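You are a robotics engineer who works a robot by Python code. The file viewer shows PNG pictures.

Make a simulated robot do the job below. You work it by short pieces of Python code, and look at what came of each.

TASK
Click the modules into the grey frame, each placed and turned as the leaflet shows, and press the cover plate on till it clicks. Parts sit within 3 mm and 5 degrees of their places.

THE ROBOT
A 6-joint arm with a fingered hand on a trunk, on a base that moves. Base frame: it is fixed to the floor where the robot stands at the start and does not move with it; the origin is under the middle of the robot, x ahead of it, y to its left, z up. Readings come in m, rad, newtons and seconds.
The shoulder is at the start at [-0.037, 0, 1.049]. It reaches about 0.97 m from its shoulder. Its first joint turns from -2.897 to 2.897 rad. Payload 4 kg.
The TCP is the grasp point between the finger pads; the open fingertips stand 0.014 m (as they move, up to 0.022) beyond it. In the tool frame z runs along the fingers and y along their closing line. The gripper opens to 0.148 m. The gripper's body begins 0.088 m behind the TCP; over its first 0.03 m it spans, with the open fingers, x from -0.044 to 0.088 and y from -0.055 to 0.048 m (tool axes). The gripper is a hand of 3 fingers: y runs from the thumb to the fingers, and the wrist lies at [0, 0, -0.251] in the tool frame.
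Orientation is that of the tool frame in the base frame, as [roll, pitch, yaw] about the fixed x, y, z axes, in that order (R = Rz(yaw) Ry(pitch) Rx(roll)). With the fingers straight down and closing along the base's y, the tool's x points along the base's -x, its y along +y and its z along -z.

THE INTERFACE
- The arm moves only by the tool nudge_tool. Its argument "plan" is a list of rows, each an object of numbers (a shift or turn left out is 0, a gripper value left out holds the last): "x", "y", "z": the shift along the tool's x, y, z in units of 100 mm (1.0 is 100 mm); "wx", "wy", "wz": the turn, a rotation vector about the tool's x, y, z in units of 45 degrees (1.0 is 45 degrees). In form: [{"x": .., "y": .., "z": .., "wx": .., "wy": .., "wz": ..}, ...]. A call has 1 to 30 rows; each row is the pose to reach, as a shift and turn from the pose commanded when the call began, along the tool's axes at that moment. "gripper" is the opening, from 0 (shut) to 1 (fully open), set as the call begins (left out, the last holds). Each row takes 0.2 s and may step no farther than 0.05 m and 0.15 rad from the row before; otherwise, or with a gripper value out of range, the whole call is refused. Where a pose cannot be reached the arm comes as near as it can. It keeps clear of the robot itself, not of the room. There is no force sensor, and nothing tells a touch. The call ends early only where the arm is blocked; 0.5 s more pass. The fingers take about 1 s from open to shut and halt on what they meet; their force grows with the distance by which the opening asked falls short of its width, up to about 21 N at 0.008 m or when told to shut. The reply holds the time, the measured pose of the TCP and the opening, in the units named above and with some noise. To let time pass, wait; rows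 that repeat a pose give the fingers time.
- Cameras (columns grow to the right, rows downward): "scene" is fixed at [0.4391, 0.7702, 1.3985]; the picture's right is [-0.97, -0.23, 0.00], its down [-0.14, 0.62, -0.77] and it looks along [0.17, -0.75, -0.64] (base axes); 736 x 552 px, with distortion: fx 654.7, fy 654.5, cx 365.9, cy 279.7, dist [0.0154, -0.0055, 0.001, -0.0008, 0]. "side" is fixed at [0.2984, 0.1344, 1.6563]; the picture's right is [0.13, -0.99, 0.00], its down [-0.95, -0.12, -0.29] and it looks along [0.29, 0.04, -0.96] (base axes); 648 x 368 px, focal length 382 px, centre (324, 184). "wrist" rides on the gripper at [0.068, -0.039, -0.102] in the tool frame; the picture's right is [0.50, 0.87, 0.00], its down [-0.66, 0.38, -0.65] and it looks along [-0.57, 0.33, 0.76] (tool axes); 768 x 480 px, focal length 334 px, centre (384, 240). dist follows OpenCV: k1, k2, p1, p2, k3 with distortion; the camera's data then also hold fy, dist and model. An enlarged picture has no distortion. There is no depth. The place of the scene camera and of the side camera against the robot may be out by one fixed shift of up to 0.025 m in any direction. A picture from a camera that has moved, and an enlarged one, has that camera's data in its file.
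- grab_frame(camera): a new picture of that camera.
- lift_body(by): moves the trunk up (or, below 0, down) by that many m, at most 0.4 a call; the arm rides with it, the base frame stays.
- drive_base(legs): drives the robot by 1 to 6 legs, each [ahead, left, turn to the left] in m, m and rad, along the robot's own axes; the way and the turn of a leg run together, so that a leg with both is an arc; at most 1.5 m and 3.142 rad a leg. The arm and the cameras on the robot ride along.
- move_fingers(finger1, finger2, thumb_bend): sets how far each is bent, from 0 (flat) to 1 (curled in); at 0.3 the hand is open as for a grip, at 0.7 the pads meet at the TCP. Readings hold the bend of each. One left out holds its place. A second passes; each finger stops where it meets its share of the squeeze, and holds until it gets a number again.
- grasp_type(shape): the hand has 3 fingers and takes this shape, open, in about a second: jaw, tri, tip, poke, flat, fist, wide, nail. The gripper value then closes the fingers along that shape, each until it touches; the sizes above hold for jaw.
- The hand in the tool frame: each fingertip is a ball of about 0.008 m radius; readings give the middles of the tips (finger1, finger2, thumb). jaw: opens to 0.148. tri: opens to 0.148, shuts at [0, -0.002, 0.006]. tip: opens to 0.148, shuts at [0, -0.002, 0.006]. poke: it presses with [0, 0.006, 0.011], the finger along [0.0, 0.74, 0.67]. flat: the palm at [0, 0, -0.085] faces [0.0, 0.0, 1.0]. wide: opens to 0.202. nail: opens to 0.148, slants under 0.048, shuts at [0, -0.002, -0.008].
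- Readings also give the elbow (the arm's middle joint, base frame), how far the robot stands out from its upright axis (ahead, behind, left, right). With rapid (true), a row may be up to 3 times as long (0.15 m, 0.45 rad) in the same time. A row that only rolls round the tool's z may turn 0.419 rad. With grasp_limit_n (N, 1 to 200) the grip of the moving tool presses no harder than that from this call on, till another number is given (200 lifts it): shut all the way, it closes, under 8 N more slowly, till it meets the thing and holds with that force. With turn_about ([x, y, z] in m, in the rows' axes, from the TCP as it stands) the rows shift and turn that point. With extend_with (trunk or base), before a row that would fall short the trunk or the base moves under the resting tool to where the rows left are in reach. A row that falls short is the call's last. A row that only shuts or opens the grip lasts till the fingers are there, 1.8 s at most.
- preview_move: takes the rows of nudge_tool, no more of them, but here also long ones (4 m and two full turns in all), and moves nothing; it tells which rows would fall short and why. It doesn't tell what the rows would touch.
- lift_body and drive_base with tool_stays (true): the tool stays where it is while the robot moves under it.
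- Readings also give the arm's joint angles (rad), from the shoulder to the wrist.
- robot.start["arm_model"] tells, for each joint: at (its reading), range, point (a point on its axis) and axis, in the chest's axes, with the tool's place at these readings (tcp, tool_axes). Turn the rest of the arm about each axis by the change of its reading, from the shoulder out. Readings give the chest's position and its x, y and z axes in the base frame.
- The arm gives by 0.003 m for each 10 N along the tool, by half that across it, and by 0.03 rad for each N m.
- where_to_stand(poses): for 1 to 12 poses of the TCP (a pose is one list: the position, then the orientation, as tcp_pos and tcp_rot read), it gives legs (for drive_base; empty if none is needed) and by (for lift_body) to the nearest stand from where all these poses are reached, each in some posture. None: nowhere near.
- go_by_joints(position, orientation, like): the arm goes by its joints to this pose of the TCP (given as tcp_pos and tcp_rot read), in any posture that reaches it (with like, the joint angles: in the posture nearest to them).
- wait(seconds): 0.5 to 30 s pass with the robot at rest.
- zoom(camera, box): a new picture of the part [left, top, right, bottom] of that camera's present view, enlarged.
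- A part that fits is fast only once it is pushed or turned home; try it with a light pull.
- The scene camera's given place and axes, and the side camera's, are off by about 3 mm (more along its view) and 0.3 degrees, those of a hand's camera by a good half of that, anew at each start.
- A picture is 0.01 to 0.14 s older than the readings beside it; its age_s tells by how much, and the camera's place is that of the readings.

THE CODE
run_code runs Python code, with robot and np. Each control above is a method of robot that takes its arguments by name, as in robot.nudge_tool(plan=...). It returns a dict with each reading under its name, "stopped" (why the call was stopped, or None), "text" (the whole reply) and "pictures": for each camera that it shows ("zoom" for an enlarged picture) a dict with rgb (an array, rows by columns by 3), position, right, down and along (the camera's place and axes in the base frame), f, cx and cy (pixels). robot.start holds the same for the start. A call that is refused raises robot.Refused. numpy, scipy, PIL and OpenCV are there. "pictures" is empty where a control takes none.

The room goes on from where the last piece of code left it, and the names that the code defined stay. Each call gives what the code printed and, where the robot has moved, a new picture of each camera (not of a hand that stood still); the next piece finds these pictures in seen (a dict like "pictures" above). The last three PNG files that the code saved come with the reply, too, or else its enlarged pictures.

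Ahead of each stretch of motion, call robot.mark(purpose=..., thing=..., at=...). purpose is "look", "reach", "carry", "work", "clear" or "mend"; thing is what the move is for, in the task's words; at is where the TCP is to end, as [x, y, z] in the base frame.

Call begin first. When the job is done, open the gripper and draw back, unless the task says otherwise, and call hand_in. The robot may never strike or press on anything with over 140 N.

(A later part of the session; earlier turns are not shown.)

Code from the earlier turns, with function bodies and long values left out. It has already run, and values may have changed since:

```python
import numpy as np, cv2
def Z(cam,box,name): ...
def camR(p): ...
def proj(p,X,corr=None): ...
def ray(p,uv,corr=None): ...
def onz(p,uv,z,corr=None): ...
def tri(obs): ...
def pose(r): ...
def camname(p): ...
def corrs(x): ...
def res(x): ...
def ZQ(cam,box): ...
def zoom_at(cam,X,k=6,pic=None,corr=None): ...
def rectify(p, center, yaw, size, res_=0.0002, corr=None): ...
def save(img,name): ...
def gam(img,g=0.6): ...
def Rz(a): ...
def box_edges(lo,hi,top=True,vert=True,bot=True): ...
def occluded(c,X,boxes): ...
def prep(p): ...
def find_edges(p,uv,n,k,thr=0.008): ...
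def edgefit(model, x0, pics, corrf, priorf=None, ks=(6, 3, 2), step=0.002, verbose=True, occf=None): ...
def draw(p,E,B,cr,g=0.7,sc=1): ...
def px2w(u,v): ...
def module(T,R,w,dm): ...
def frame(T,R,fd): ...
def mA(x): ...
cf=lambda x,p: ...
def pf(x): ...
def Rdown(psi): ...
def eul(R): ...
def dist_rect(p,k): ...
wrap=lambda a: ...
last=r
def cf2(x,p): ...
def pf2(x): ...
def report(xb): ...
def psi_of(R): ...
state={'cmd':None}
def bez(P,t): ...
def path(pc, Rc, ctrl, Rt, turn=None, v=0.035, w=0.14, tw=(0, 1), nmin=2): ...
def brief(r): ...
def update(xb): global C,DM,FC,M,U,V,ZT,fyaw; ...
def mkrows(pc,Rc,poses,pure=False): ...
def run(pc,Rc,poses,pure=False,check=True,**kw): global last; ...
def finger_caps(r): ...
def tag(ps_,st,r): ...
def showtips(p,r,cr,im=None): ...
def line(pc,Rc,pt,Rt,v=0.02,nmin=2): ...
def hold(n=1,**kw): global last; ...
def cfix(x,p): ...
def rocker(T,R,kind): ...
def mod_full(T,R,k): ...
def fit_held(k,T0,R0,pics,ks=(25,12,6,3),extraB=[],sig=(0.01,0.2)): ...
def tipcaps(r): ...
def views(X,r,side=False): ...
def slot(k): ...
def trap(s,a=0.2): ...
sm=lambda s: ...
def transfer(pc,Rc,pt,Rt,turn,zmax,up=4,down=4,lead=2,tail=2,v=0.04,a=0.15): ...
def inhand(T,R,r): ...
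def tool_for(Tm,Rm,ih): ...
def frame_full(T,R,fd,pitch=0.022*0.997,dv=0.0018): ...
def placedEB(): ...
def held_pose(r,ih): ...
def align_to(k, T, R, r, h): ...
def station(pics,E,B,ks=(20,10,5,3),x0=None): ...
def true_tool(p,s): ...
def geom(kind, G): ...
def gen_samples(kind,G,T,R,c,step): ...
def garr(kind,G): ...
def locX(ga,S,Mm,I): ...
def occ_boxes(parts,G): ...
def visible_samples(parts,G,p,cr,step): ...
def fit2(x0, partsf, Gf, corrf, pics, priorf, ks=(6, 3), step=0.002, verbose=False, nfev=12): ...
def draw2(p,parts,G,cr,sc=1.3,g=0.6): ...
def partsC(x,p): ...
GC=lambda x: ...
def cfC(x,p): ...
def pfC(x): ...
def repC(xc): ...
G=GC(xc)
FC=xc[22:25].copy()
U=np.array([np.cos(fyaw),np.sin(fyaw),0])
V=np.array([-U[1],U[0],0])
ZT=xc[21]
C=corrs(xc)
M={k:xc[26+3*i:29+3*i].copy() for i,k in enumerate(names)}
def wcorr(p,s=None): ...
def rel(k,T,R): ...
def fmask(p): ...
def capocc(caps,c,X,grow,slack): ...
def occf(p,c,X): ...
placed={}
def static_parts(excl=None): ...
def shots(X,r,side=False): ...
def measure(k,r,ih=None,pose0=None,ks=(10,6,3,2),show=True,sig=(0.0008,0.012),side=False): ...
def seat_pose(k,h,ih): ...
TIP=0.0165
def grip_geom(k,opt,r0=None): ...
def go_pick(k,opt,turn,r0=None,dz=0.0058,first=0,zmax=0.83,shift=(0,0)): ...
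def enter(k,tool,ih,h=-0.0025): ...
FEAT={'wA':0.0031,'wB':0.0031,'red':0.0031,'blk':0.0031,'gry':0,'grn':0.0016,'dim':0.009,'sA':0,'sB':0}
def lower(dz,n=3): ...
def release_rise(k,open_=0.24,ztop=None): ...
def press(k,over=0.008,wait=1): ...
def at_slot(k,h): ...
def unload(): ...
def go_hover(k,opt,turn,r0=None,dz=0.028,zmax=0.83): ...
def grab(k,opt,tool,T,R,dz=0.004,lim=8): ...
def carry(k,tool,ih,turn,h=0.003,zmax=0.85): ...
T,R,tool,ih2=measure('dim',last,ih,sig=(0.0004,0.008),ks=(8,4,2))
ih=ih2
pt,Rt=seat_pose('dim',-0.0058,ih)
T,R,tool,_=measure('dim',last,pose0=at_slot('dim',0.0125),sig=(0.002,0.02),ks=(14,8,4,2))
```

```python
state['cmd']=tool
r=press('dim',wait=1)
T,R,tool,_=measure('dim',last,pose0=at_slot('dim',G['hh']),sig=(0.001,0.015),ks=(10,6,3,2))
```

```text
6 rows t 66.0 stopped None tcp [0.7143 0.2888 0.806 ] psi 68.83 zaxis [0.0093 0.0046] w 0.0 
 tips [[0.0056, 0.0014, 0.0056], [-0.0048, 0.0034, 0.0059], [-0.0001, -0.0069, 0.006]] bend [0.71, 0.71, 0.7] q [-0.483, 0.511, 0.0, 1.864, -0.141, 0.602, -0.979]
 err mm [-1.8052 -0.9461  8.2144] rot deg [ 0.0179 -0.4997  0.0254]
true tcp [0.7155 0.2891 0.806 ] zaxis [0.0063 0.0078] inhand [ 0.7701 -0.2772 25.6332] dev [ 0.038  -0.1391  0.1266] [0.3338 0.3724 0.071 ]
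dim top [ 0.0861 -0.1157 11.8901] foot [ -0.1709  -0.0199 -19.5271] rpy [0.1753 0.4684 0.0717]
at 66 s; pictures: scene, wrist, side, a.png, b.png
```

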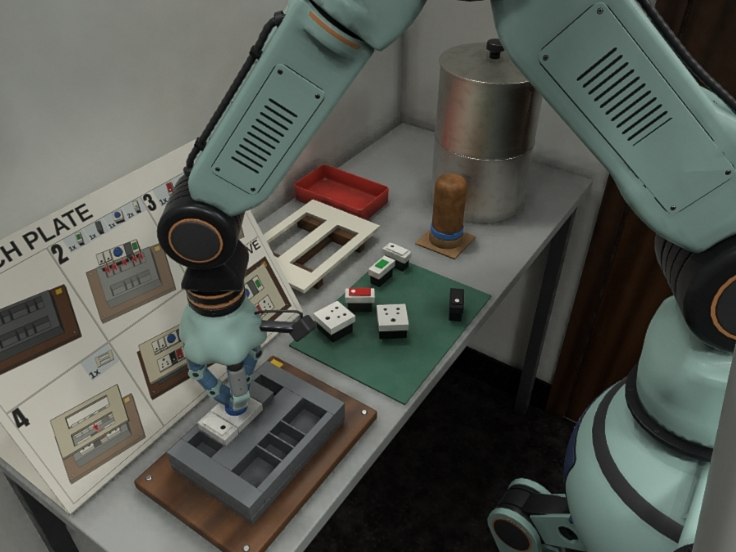

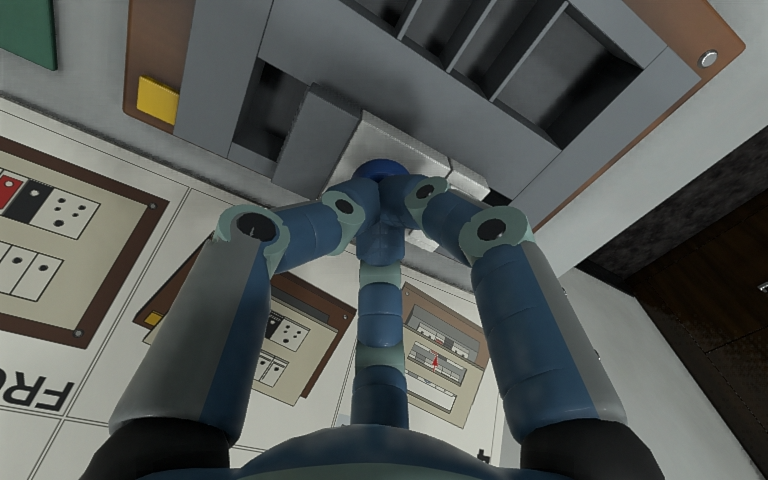

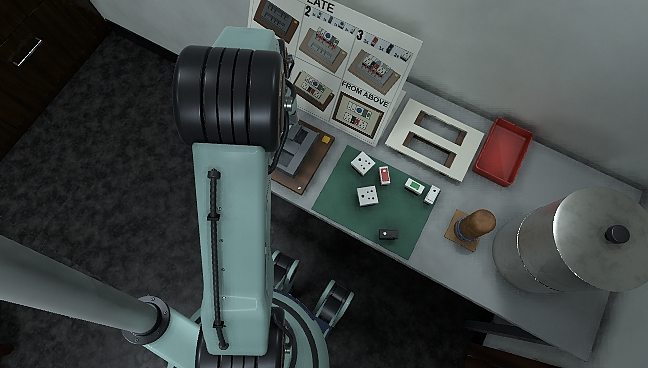

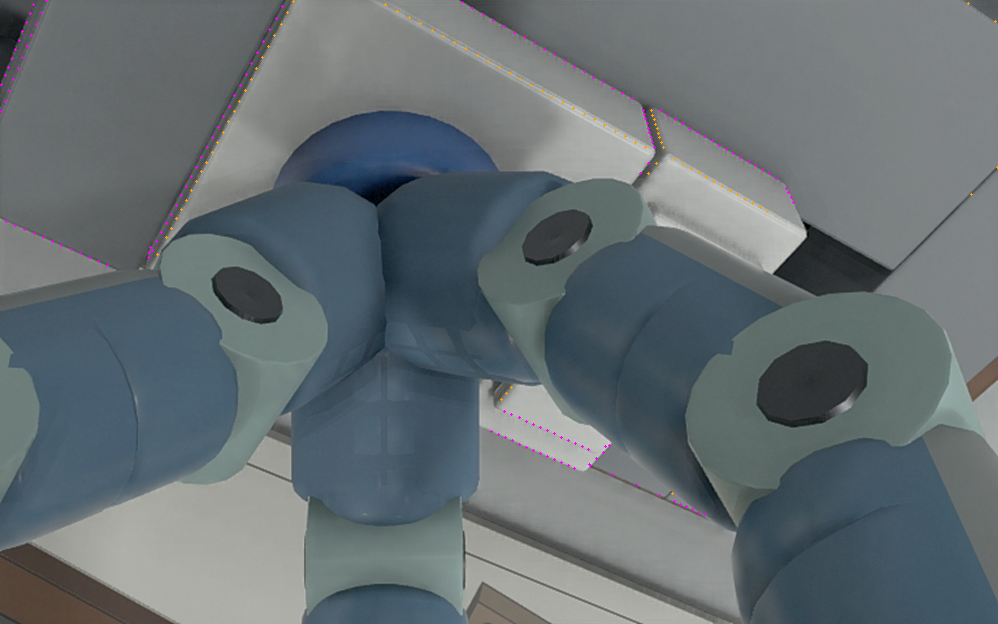

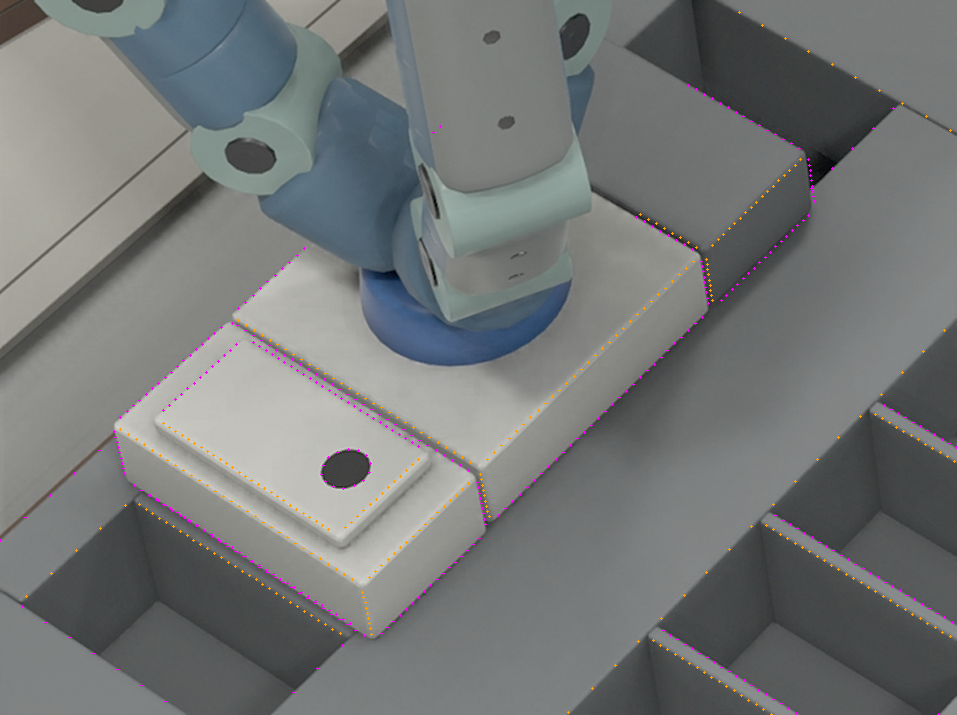

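```python
placed['dim']=at_slot('dim',G['hh'])
M['grn'][2]-=np.pi
print(grip_geom('grn',0))
r=unload()
r=go_hover('grn',0,-3.2)
T,R,tool,ih=measure('grn',last,pose0=(np.r_[M['grn'][:2],ZT],Rz(M['grn'][2])))
```

```text
(np.float64(-1.9905521397870927), array([ 0.611 , -0.0505]), 0.222972972972973, {})
1 rows t 66.7 stopped None tcp [0.7139 0.2892 0.8102] psi 68.71 zaxis [0.0035 0.0036] w 0.0 
 tips [[0.005, 0.0036, 0.0061], [-0.0048, 0.0034, 0.0059], [-0.0001, -0.0069, 0.006]] bend [0.71, 0.71, 0.7] q [-0.485, 0.499, 0.0, 1.866, -0.14, 0.618, -0.981]
 err mm [-2.2052 -0.5461 -1.5856] rot deg [-0.039  -0.1704 -0.0898]
{} 0.222972972972973
28 rows t 72.7 stopped None tcp [ 0.609  -0.0503  0.781 ] psi -114.06 zaxis [0.0005 0.0059] w 0.0315 
 tips [[0.0208, 0.0125, 0.0057], [-0.0206, 0.0119, 0.0061], [0.0, -0.0244, 0.0059]] bend [0.61, 0.61, 0.62] q [0.276, 0.531, 0.0, 1.904, 0.101, 0.538, 1.262]
 err mm [-1.9877  0.1914 -1.4653] rot deg [ 0.3393 -0.026  -0.0143]
true tcp [ 0.6098 -0.0504  0.7808] zaxis [0.0012 0.0037] inhand [ 1.0695  9.1823 26.3724] dev [-0.0731 -0.0037 -0.0661] [ 0.127  -0.3913 -0.0869]
grn top [  26.7662 -308.9703  -14.1228] foot [  26.9407 -308.8274  -45.5404] rpy [  0.3054   0.2757 -92.7527]
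at 73 s; pictures: scene, wrist, side, a.png, b.png
```

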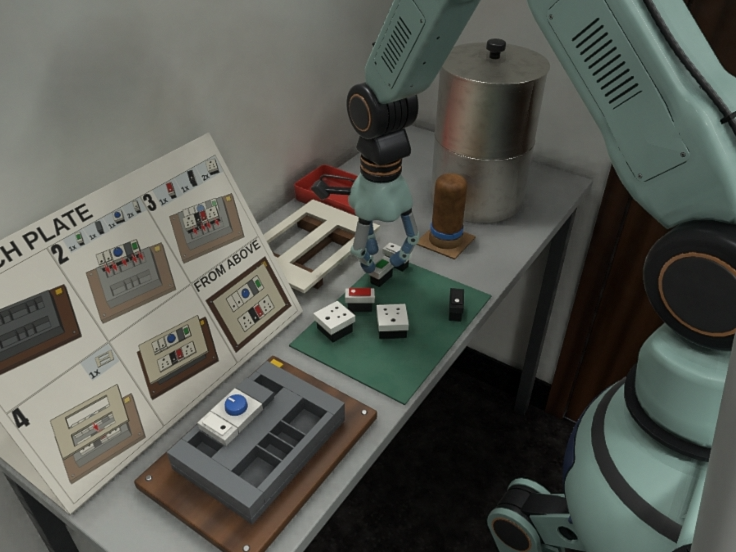

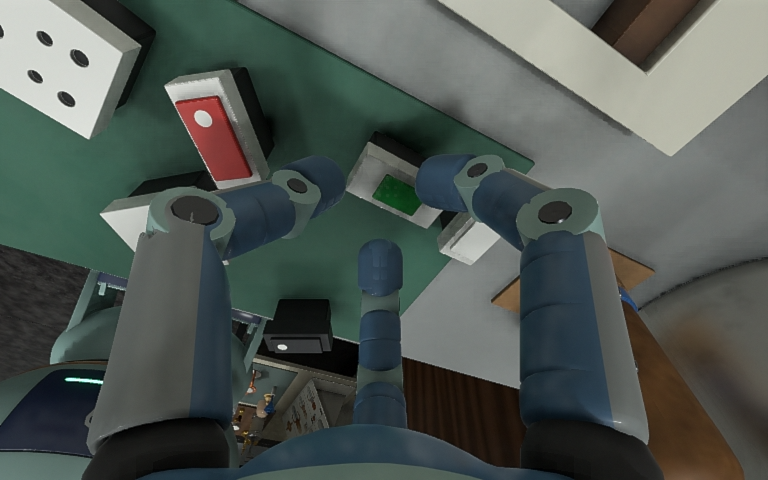

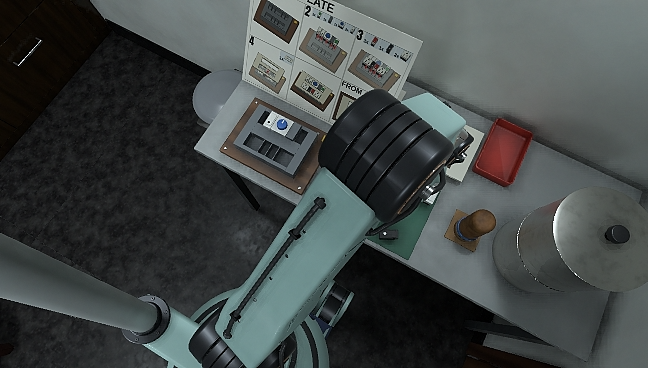

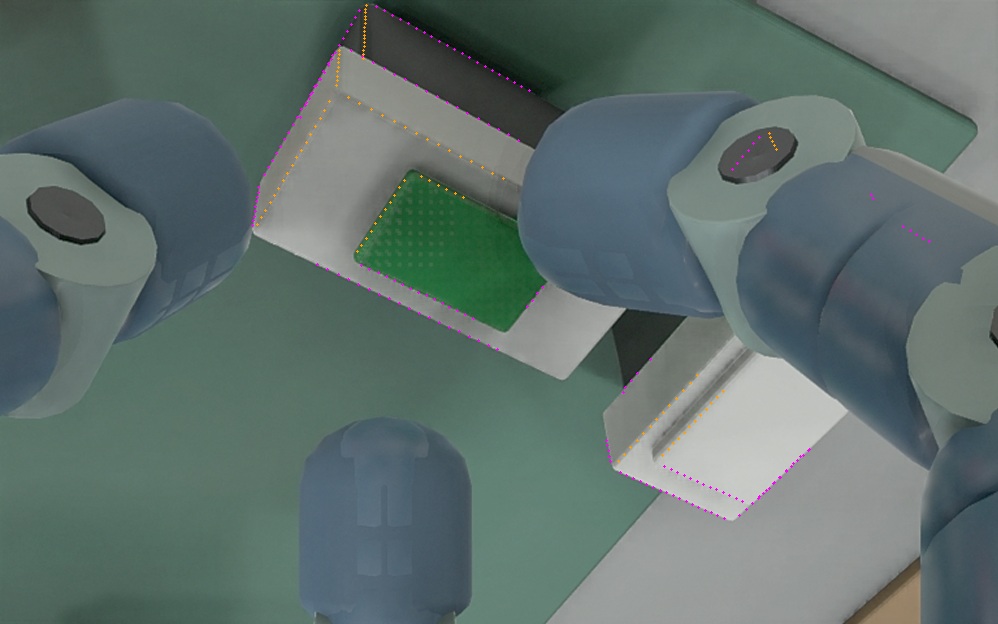

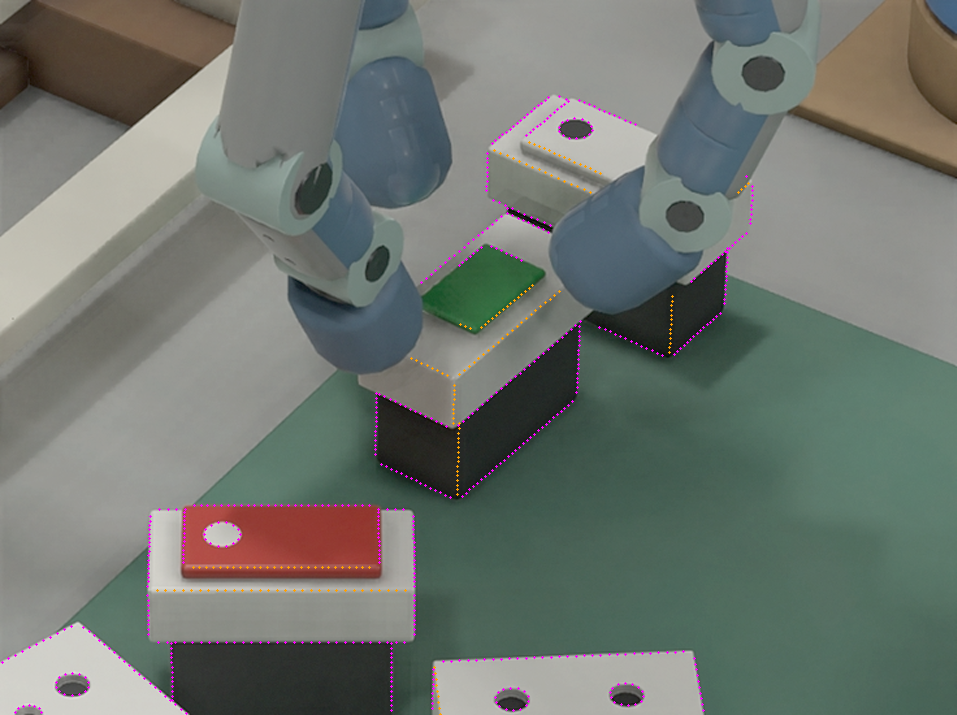

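```python
T,R,tool,ih=grab('grn',0,tool,T,R,dz=0.0042)
```

```text
4 rows t 73.9 stopped None tcp [ 0.6094 -0.0513  0.7589] psi -113.89 zaxis [ 0.0013 -0.0045] w 0.0315 
 tips [[0.0208, 0.0125, 0.0057], [-0.0206, 0.0119, 0.0061], [0.0, -0.0244, 0.0059]] bend [0.61, 0.61, 0.62] q [0.269, 0.576, 0.0, 1.901, 0.096, 0.489, 1.269]
 err mm [-1.5277 -0.7991  0.2347] rot deg [-0.258  -0.0732  0.2437]
t 74.8 stopped None tcp [ 0.6095 -0.0513  0.7588] psi -113.89 zaxis [ 0.0013 -0.0045] w 0.0204 
 tips [[0.0172, 0.0097, 0.0059], [-0.0158, 0.0098, 0.0059], [-0.0002, -0.0173, 0.0061]] bend [0.64, 0.65, 0.65] q [0.269, 0.576, 0.0, 1.901, 0.096, 0.489, 1.269]
true tcp [ 0.611  -0.0511  0.7593] zaxis [ 0.0027 -0.0041] inhand [ 0.8308 10.9178  4.1943] dev [ 0.6513 -1.3331 -0.3042] [0.5    0.3806 1.9396]
grn top [  27.8106 -310.973   -13.427 ] foot [  27.683  -310.65    -44.8435] rpy [ -0.2412   0.5856 -90.8172]
at 75 s; pictures: scene, wrist, side, a.png, b.png
```

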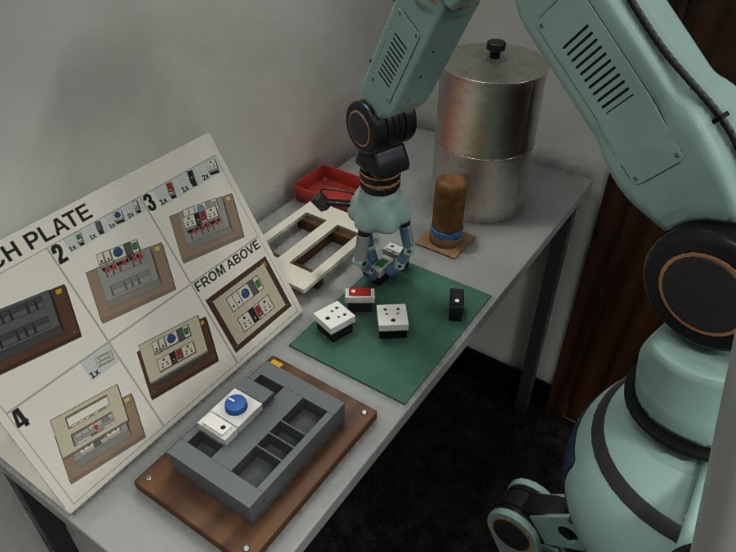

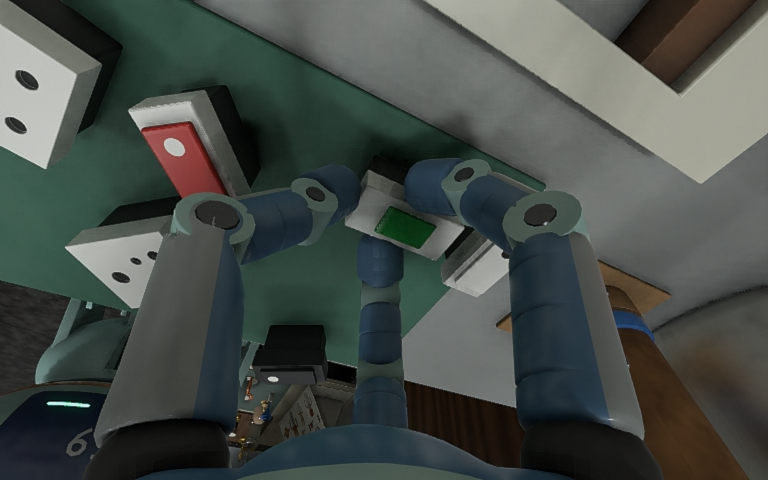

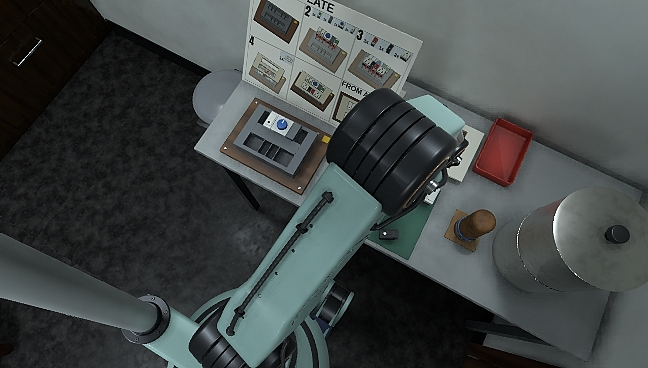

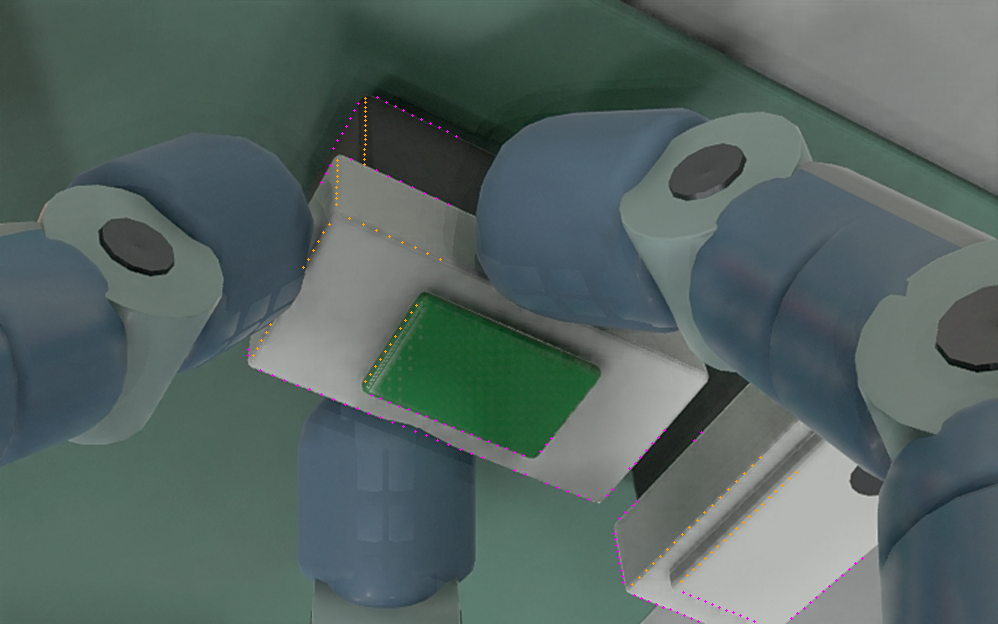

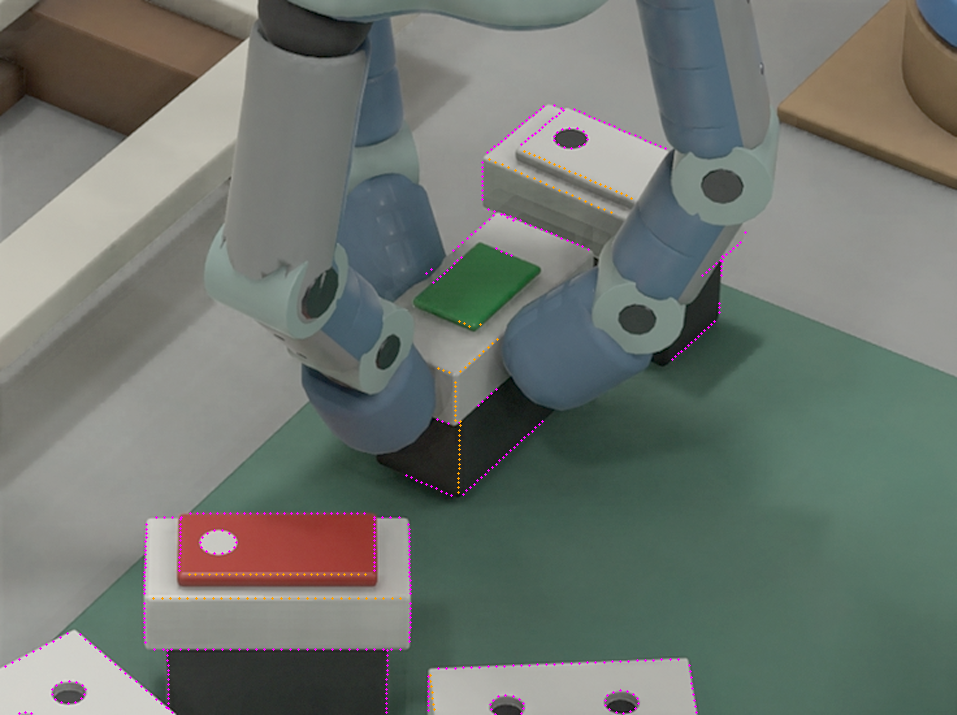

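```python
r=carry('grn',tool,ih,1.6)
T,R,tool,ih=measure('grn',last,ih,sig=(0.001,0.015),ks=(14,8,4,2))
```

```text
21 rows t 79.3 stopped None tcp [0.6859 0.2415 0.8069] psi -23.37 zaxis [0.0117 0.008 ] w 0.0209 
 tips [[0.0163, 0.0102, 0.0041], [-0.0158, 0.0098, 0.0059], [0.0004, -0.016, 0.006]] bend [0.64, 0.65, 0.65] q [-0.386, 0.443, 0.0, 1.988, -0.117, 0.534, 0.515]
 err mm [ 1.5528 -0.3089 -0.0884] rot deg [ 0.2908  0.1938 -0.1973]
true tcp [0.6865 0.2419 0.807 ] zaxis [0.0122 0.0093] inhand [ 0.34   11.6368  3.6534] dev [ 0.4689 -0.7517  0.5305] [ 1.0287 -0.1424 -1.6613]
grn top [ 2.6671  0.3024 34.942 ] foot [2.3985 1.0147 3.5328] rpy [ 1.2834  0.5298 -1.7745]
at 79 s; pictures: scene, wrist, side, a.png, b.png
```

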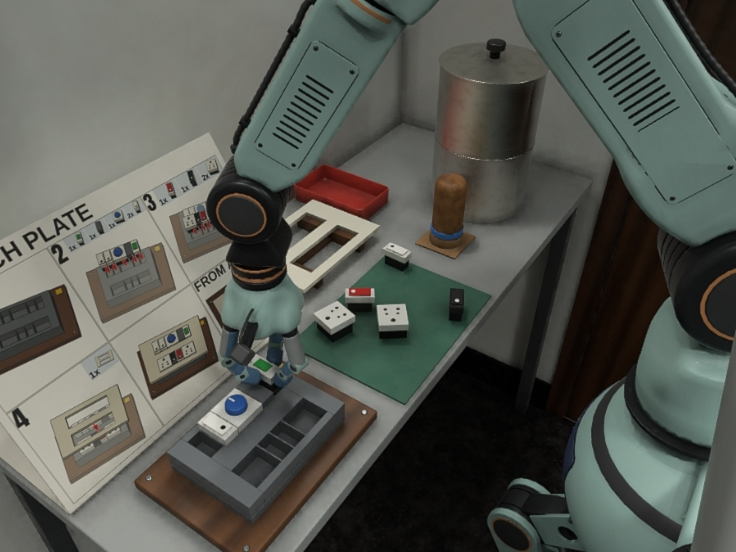

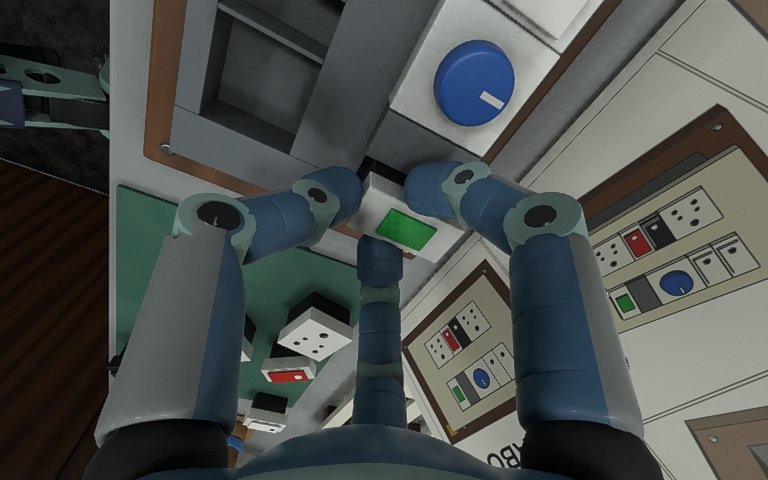

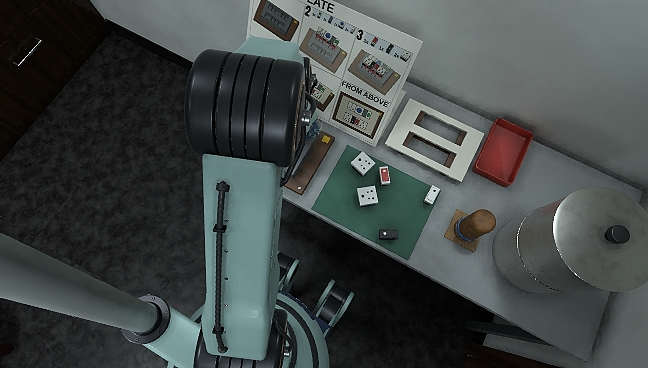

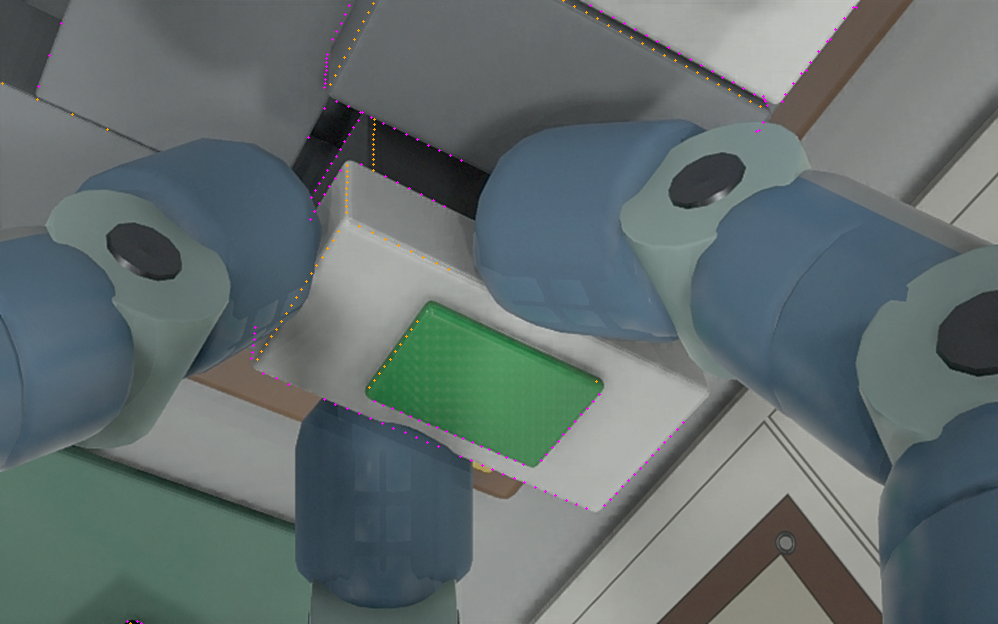

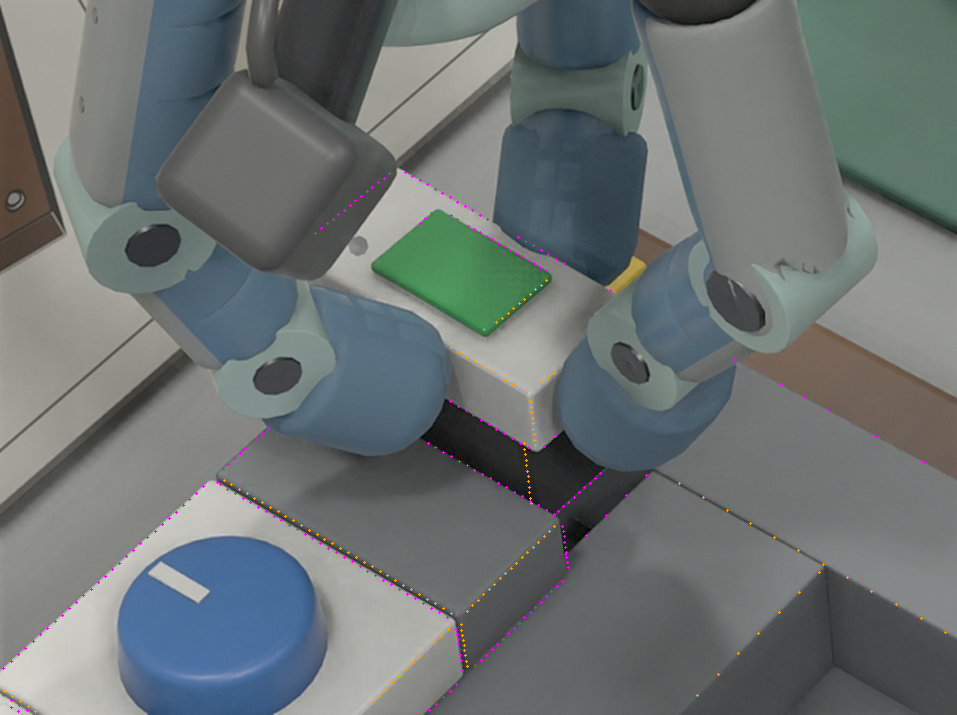

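```python
r=enter('grn',tool,ih,h=-0.0035)
T,R,tool,ih2=measure('grn',last,ih,sig=(0.0004,0.008),ks=(8,4,2))
```

```text
4 rows t 80.5 stopped None tcp [0.6815 0.2418 0.8007] psi -21.75 zaxis [ 0.0175 -0.0145] w 0.0212 
 tips [[0.0163, 0.0102, 0.0041], [-0.0158, 0.0098, 0.0059], [0.0005, -0.0161, 0.0046]] bend [0.64, 0.65, 0.65] q [-0.4, 0.452, 0.0, 2.005, -0.18, 0.508, 0.559]
 err mm [-2.2775 -0.4879  0.7989] rot deg [ 0.0068 -0.2993 -0.265 ]
true tcp [0.683  0.2425 0.8   ] zaxis [ 0.018  -0.0155] inhand [ 0.4559 11.9533  3.6943] dev [ 0.3172  0.0035 -0.0082] [-0.0654 -0.2087  0.6231]
grn top [-0.4628 -0.0632 28.0443] foot [-0.1573 -0.0135 -3.3726] rpy [ 0.0874 -0.5577  0.3347]
at 80 s; pictures: scene, wrist, side, a.png, b.png
```

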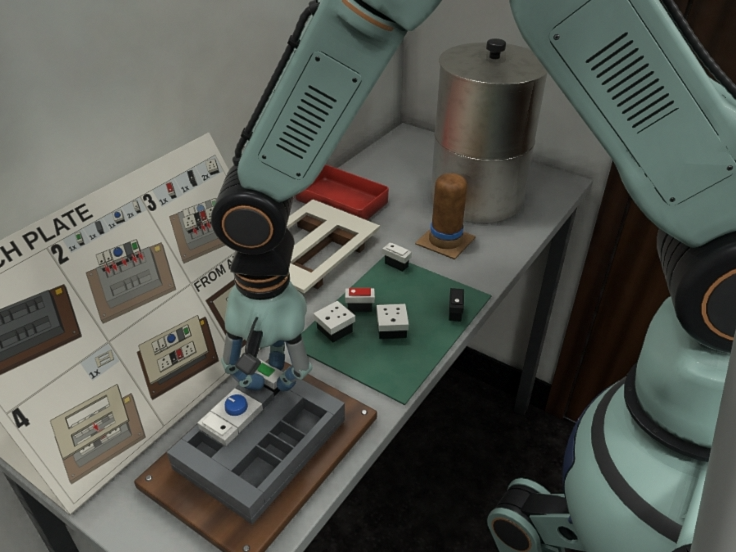

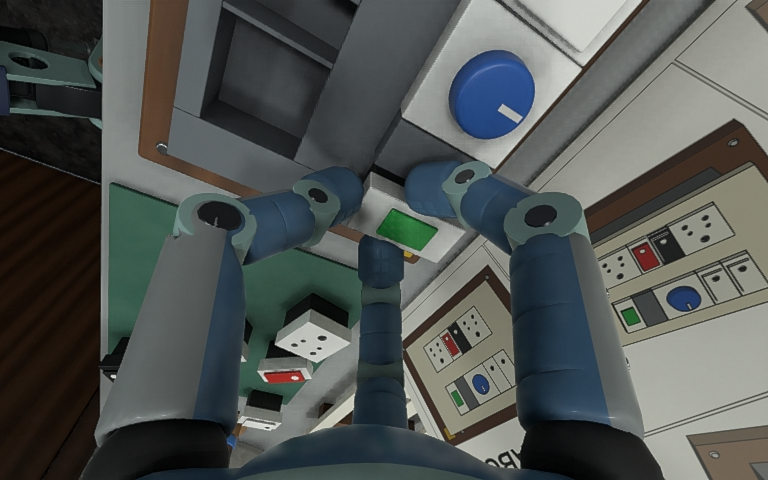

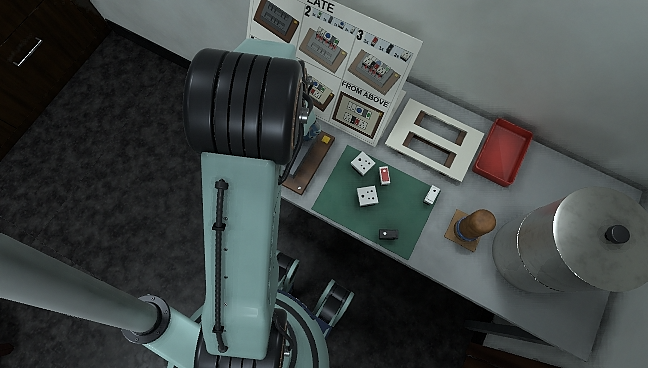

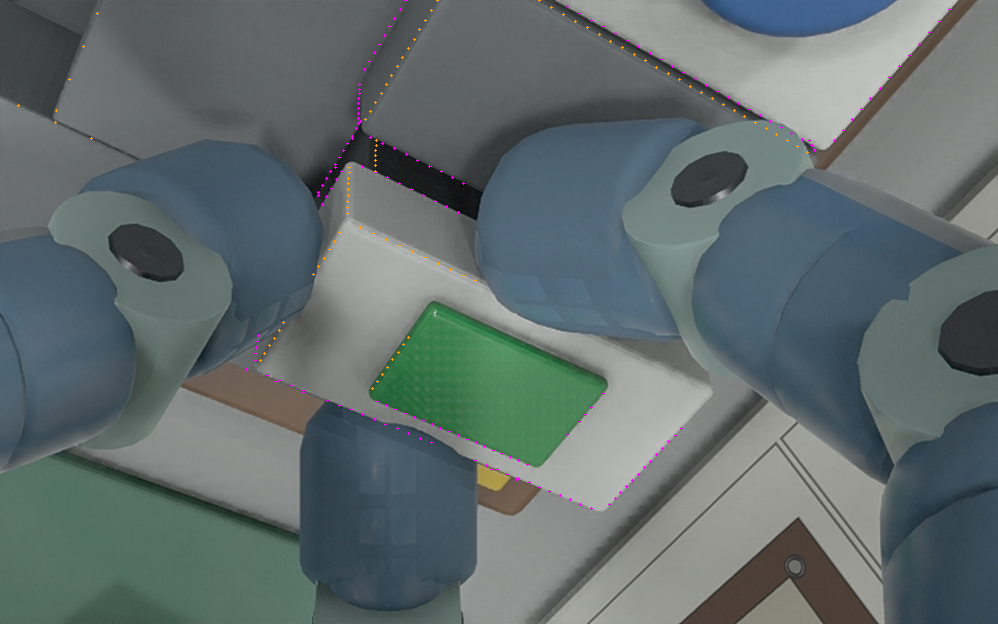

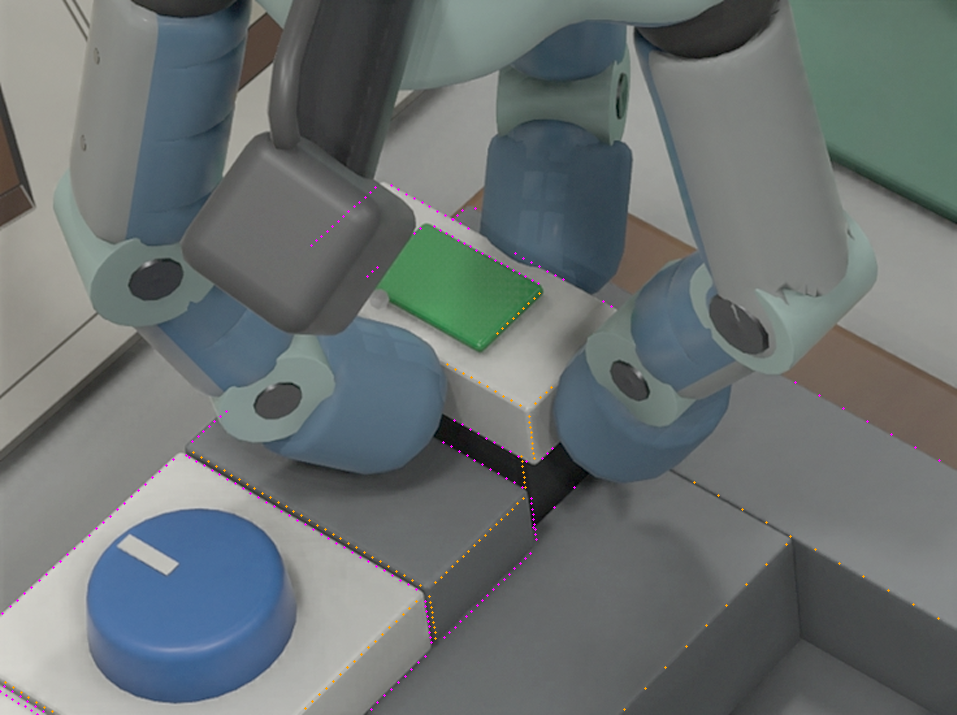

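```python
def score(k,T,R,L,SP,cr):
    sc=[]; parts=SP+[(k,T,R)]
    for p in L:
        for pi_,S,Mm,I,D,Wt,X,uv in visible_samples(parts,G,p,cr(p),0.002):
            if pi_!=len(parts)-1: continue
            t=proj(p,X+1e-4*D,cr(p))-uv; t/=np.linalg.norm(t,axis=1)[:,None]; n=np.stack([t[:,1],-t[:,0]],1)
            off,ok=find_edges(p,uv,n,3,thr=0.012); sc.append(ok*Wt/Wt.mean())
    return np.concatenate(sc).mean()
def find_seated(k,r,**kw):
    L=shots(slot(k)+[0,0,0.018],r); SP=static_parts(k); sg0=np.r_[[0.001]*3,[0.002]*3]
    s0,_=fit2(np.zeros(6),lambda x,p:SP,lambda x:G,lambda x,p:wcorr(p,x),L[:1],lambda x:x/sg0,ks=(7,4,2))
    cr=lambda p: wcorr(p,s0) if camname(p)=='wrist' else C['scene']
    hs=np.arange(0.0118,0.032,0.001); sc=[score(k,*at_slot(k,h),[L[2],L[5]],SP,cr) for h in hs]
    h=hs[int(np.argmax(sc))]; print('best h',h,np.round(sc,2))
    return measure(k,r,pose0=at_slot(k,h),sig=(0.0015,0.02),ks=(10,6,3,2),**kw)
r=lower(0.002,1)
r=release_rise('grn',ztop=FC[2]+0.024+0.0016)
T,R,tool,_=find_seated('grn',last)
```

```text
1 rows t 81.1 stopped None tcp [0.6809 0.2428 0.798 ] psi -21.75 zaxis [ 0.0193 -0.0152] w 0.0211 
 tips [[0.0163, 0.0102, 0.0041], [-0.0158, 0.0093, 0.0057], [0.0012, -0.0166, 0.0064]] bend [0.64, 0.64, 0.65] q [-0.4, 0.456, 0.0, 2.005, -0.182, 0.503, 0.56]
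 err mm [-2.8775  0.5121  0.0989] rot deg [-0.0354 -0.4059 -0.2641]
5 rows t 83.2 stopped None tcp [0.6928 0.2382 0.8157] psi -21.87 zaxis [ 0.0048 -0.003 ] w 0.037 
 tips [[0.023, 0.013, 0.0043], [-0.0228, 0.0125, 0.0065], [0.0, -0.0258, 0.006]] bend [0.6, 0.6, 0.6] q [-0.384, 0.44, 0.0, 1.955, -0.126, 0.579, 0.492]
 err mm [-1.9736 -0.0896  0.0779] rot deg [-0.1716 -0.2766 -0.3903]
best h 0.026799999999999987 [0.11 0.06 0.12 0.17 0.24 0.23 0.14 0.09 0.07 0.26 0.41 0.29 0.17 0.27 0.59 0.75 0.51 0.31 0.34 0.21 0.29]
true tcp [0.6939 0.238  0.8158] zaxis [ 0.005  -0.0003] inhand [ 0.5312  1.8473 21.0447] dev [ 1.137  -0.4462 -0.5196] [ 0.3951  2.8981 -0.3595]
grn top [ 1.2214 -0.001  26.2804] foot [-0.3379 -0.3736 -5.0971] rpy [-0.6983  2.8403 -0.3769]
at 83 s; pictures: scene, wrist, side, a.png, b.png
```

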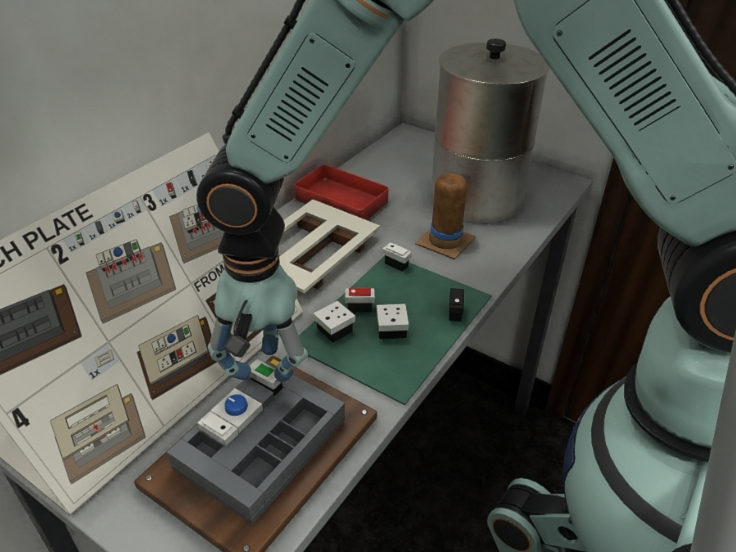

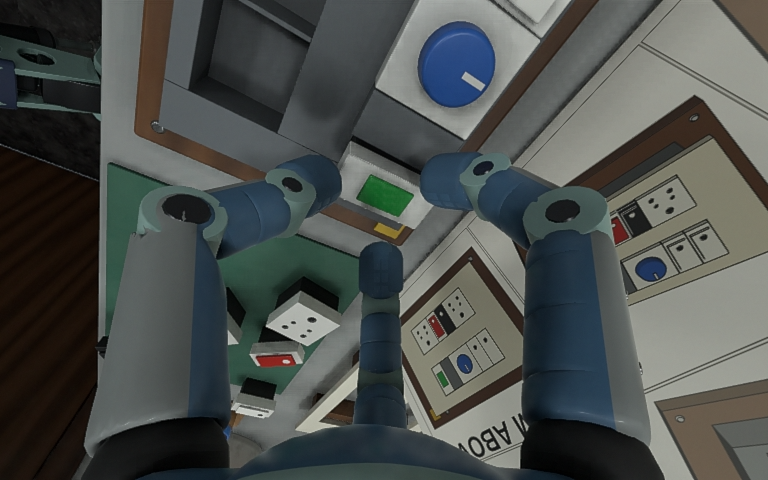

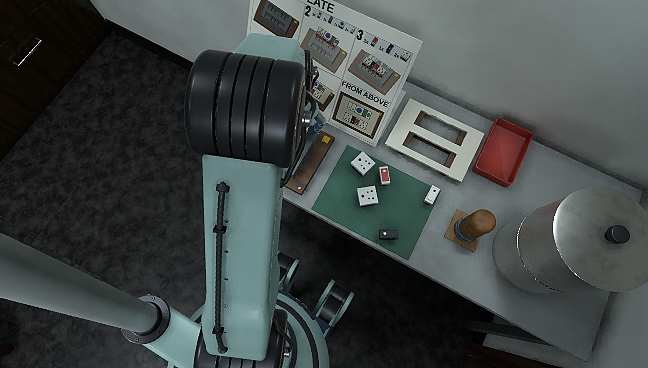

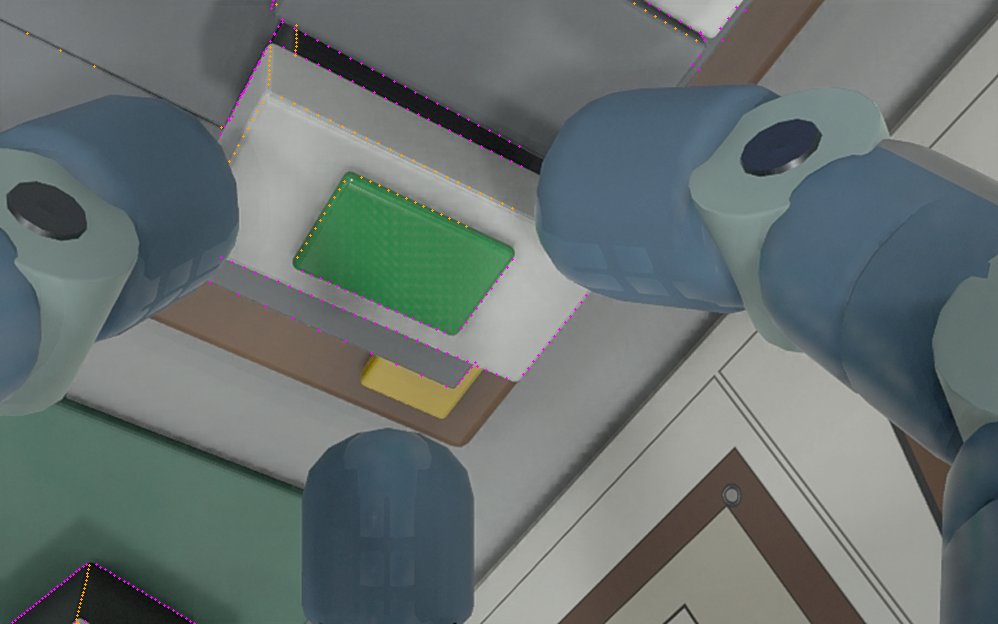

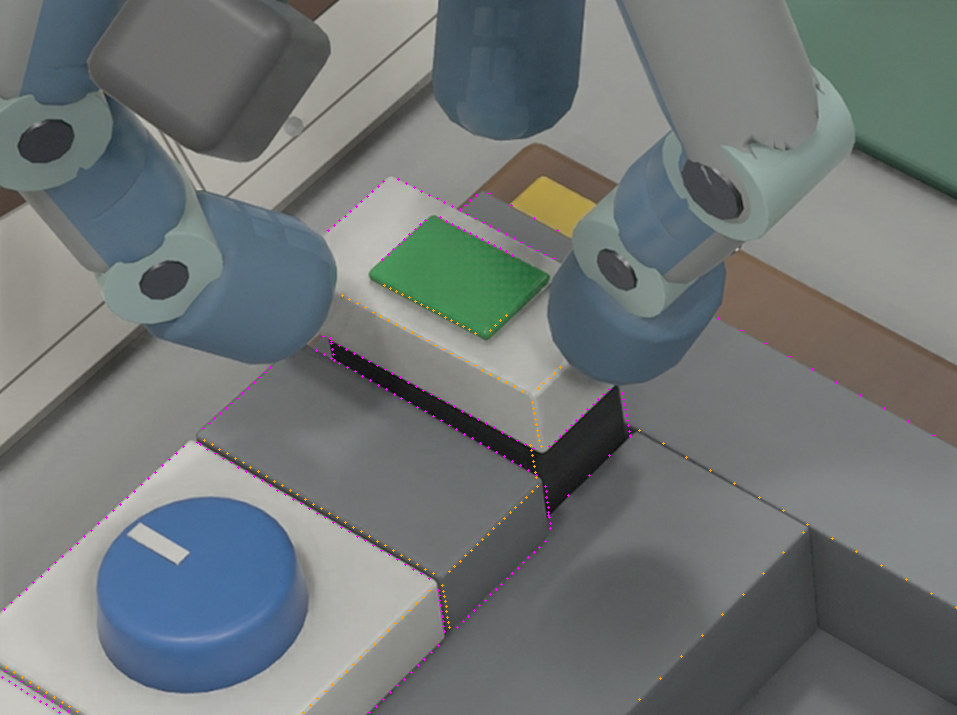

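```python
def press(k,tool,over=0.008,wait=2,bias=(0,0),n=6):
    pc,Rc=tool; zt=FC[2]+G['hh']+FEAT[k]+TIP-over; xy=(slot(k)+bias[0]*U+bias[1]*V)[:2]; Rt=Rdown(psi_of(Rc))
    zs=[pc[2]-0.0005*(i+1) for i in range(wait)]; zs+=list(np.linspace(zs[-1],zt,n+1)[1:])
    r=run(pc,Rc,[(np.r_[xy,z],Rt) for z in zs],gripper=0.0,grasp_limit_n=200)
    return measure(k,last,pose0=at_slot(k,G['hh']),sig=(0.001,0.015),ks=(10,6,3,2))
T,R,tool,_=press('grn',tool,bias=(0,-0.0004))
```

```text
8 rows t 85.1 stopped None tcp [0.694  0.2388 0.7971] psi -21.82 zaxis [-0.0011 -0.0071] w 0.0047 
 tips [[0.0109, 0.0039, 0.0047], [-0.0098, 0.0052, 0.0062], [0.0003, -0.0081, 0.0057]] bend [0.68, 0.68, 0.69] q [-0.382, 0.485, 0.0, 1.944, -0.14, 0.553, 0.506]
 err mm [-0.6278  0.8829  6.7144] rot deg [-0.4063  0.0641 -0.0578]
true tcp [0.6939 0.2379 0.7973] zaxis [-0.0023 -0.0046] inhand [ 0.6848  1.1626 16.8631] dev [ 0.4591 -0.2581  0.1709] [ 0.218   0.6953 -0.3895]
grn top [ 0.5216 -0.0729 11.9344] foot [  0.1229  -0.0993 -19.4815] rpy [-0.053   0.7268 -0.3899]
at 85 s; pictures: scene, wrist, side, a.png, b.png
```

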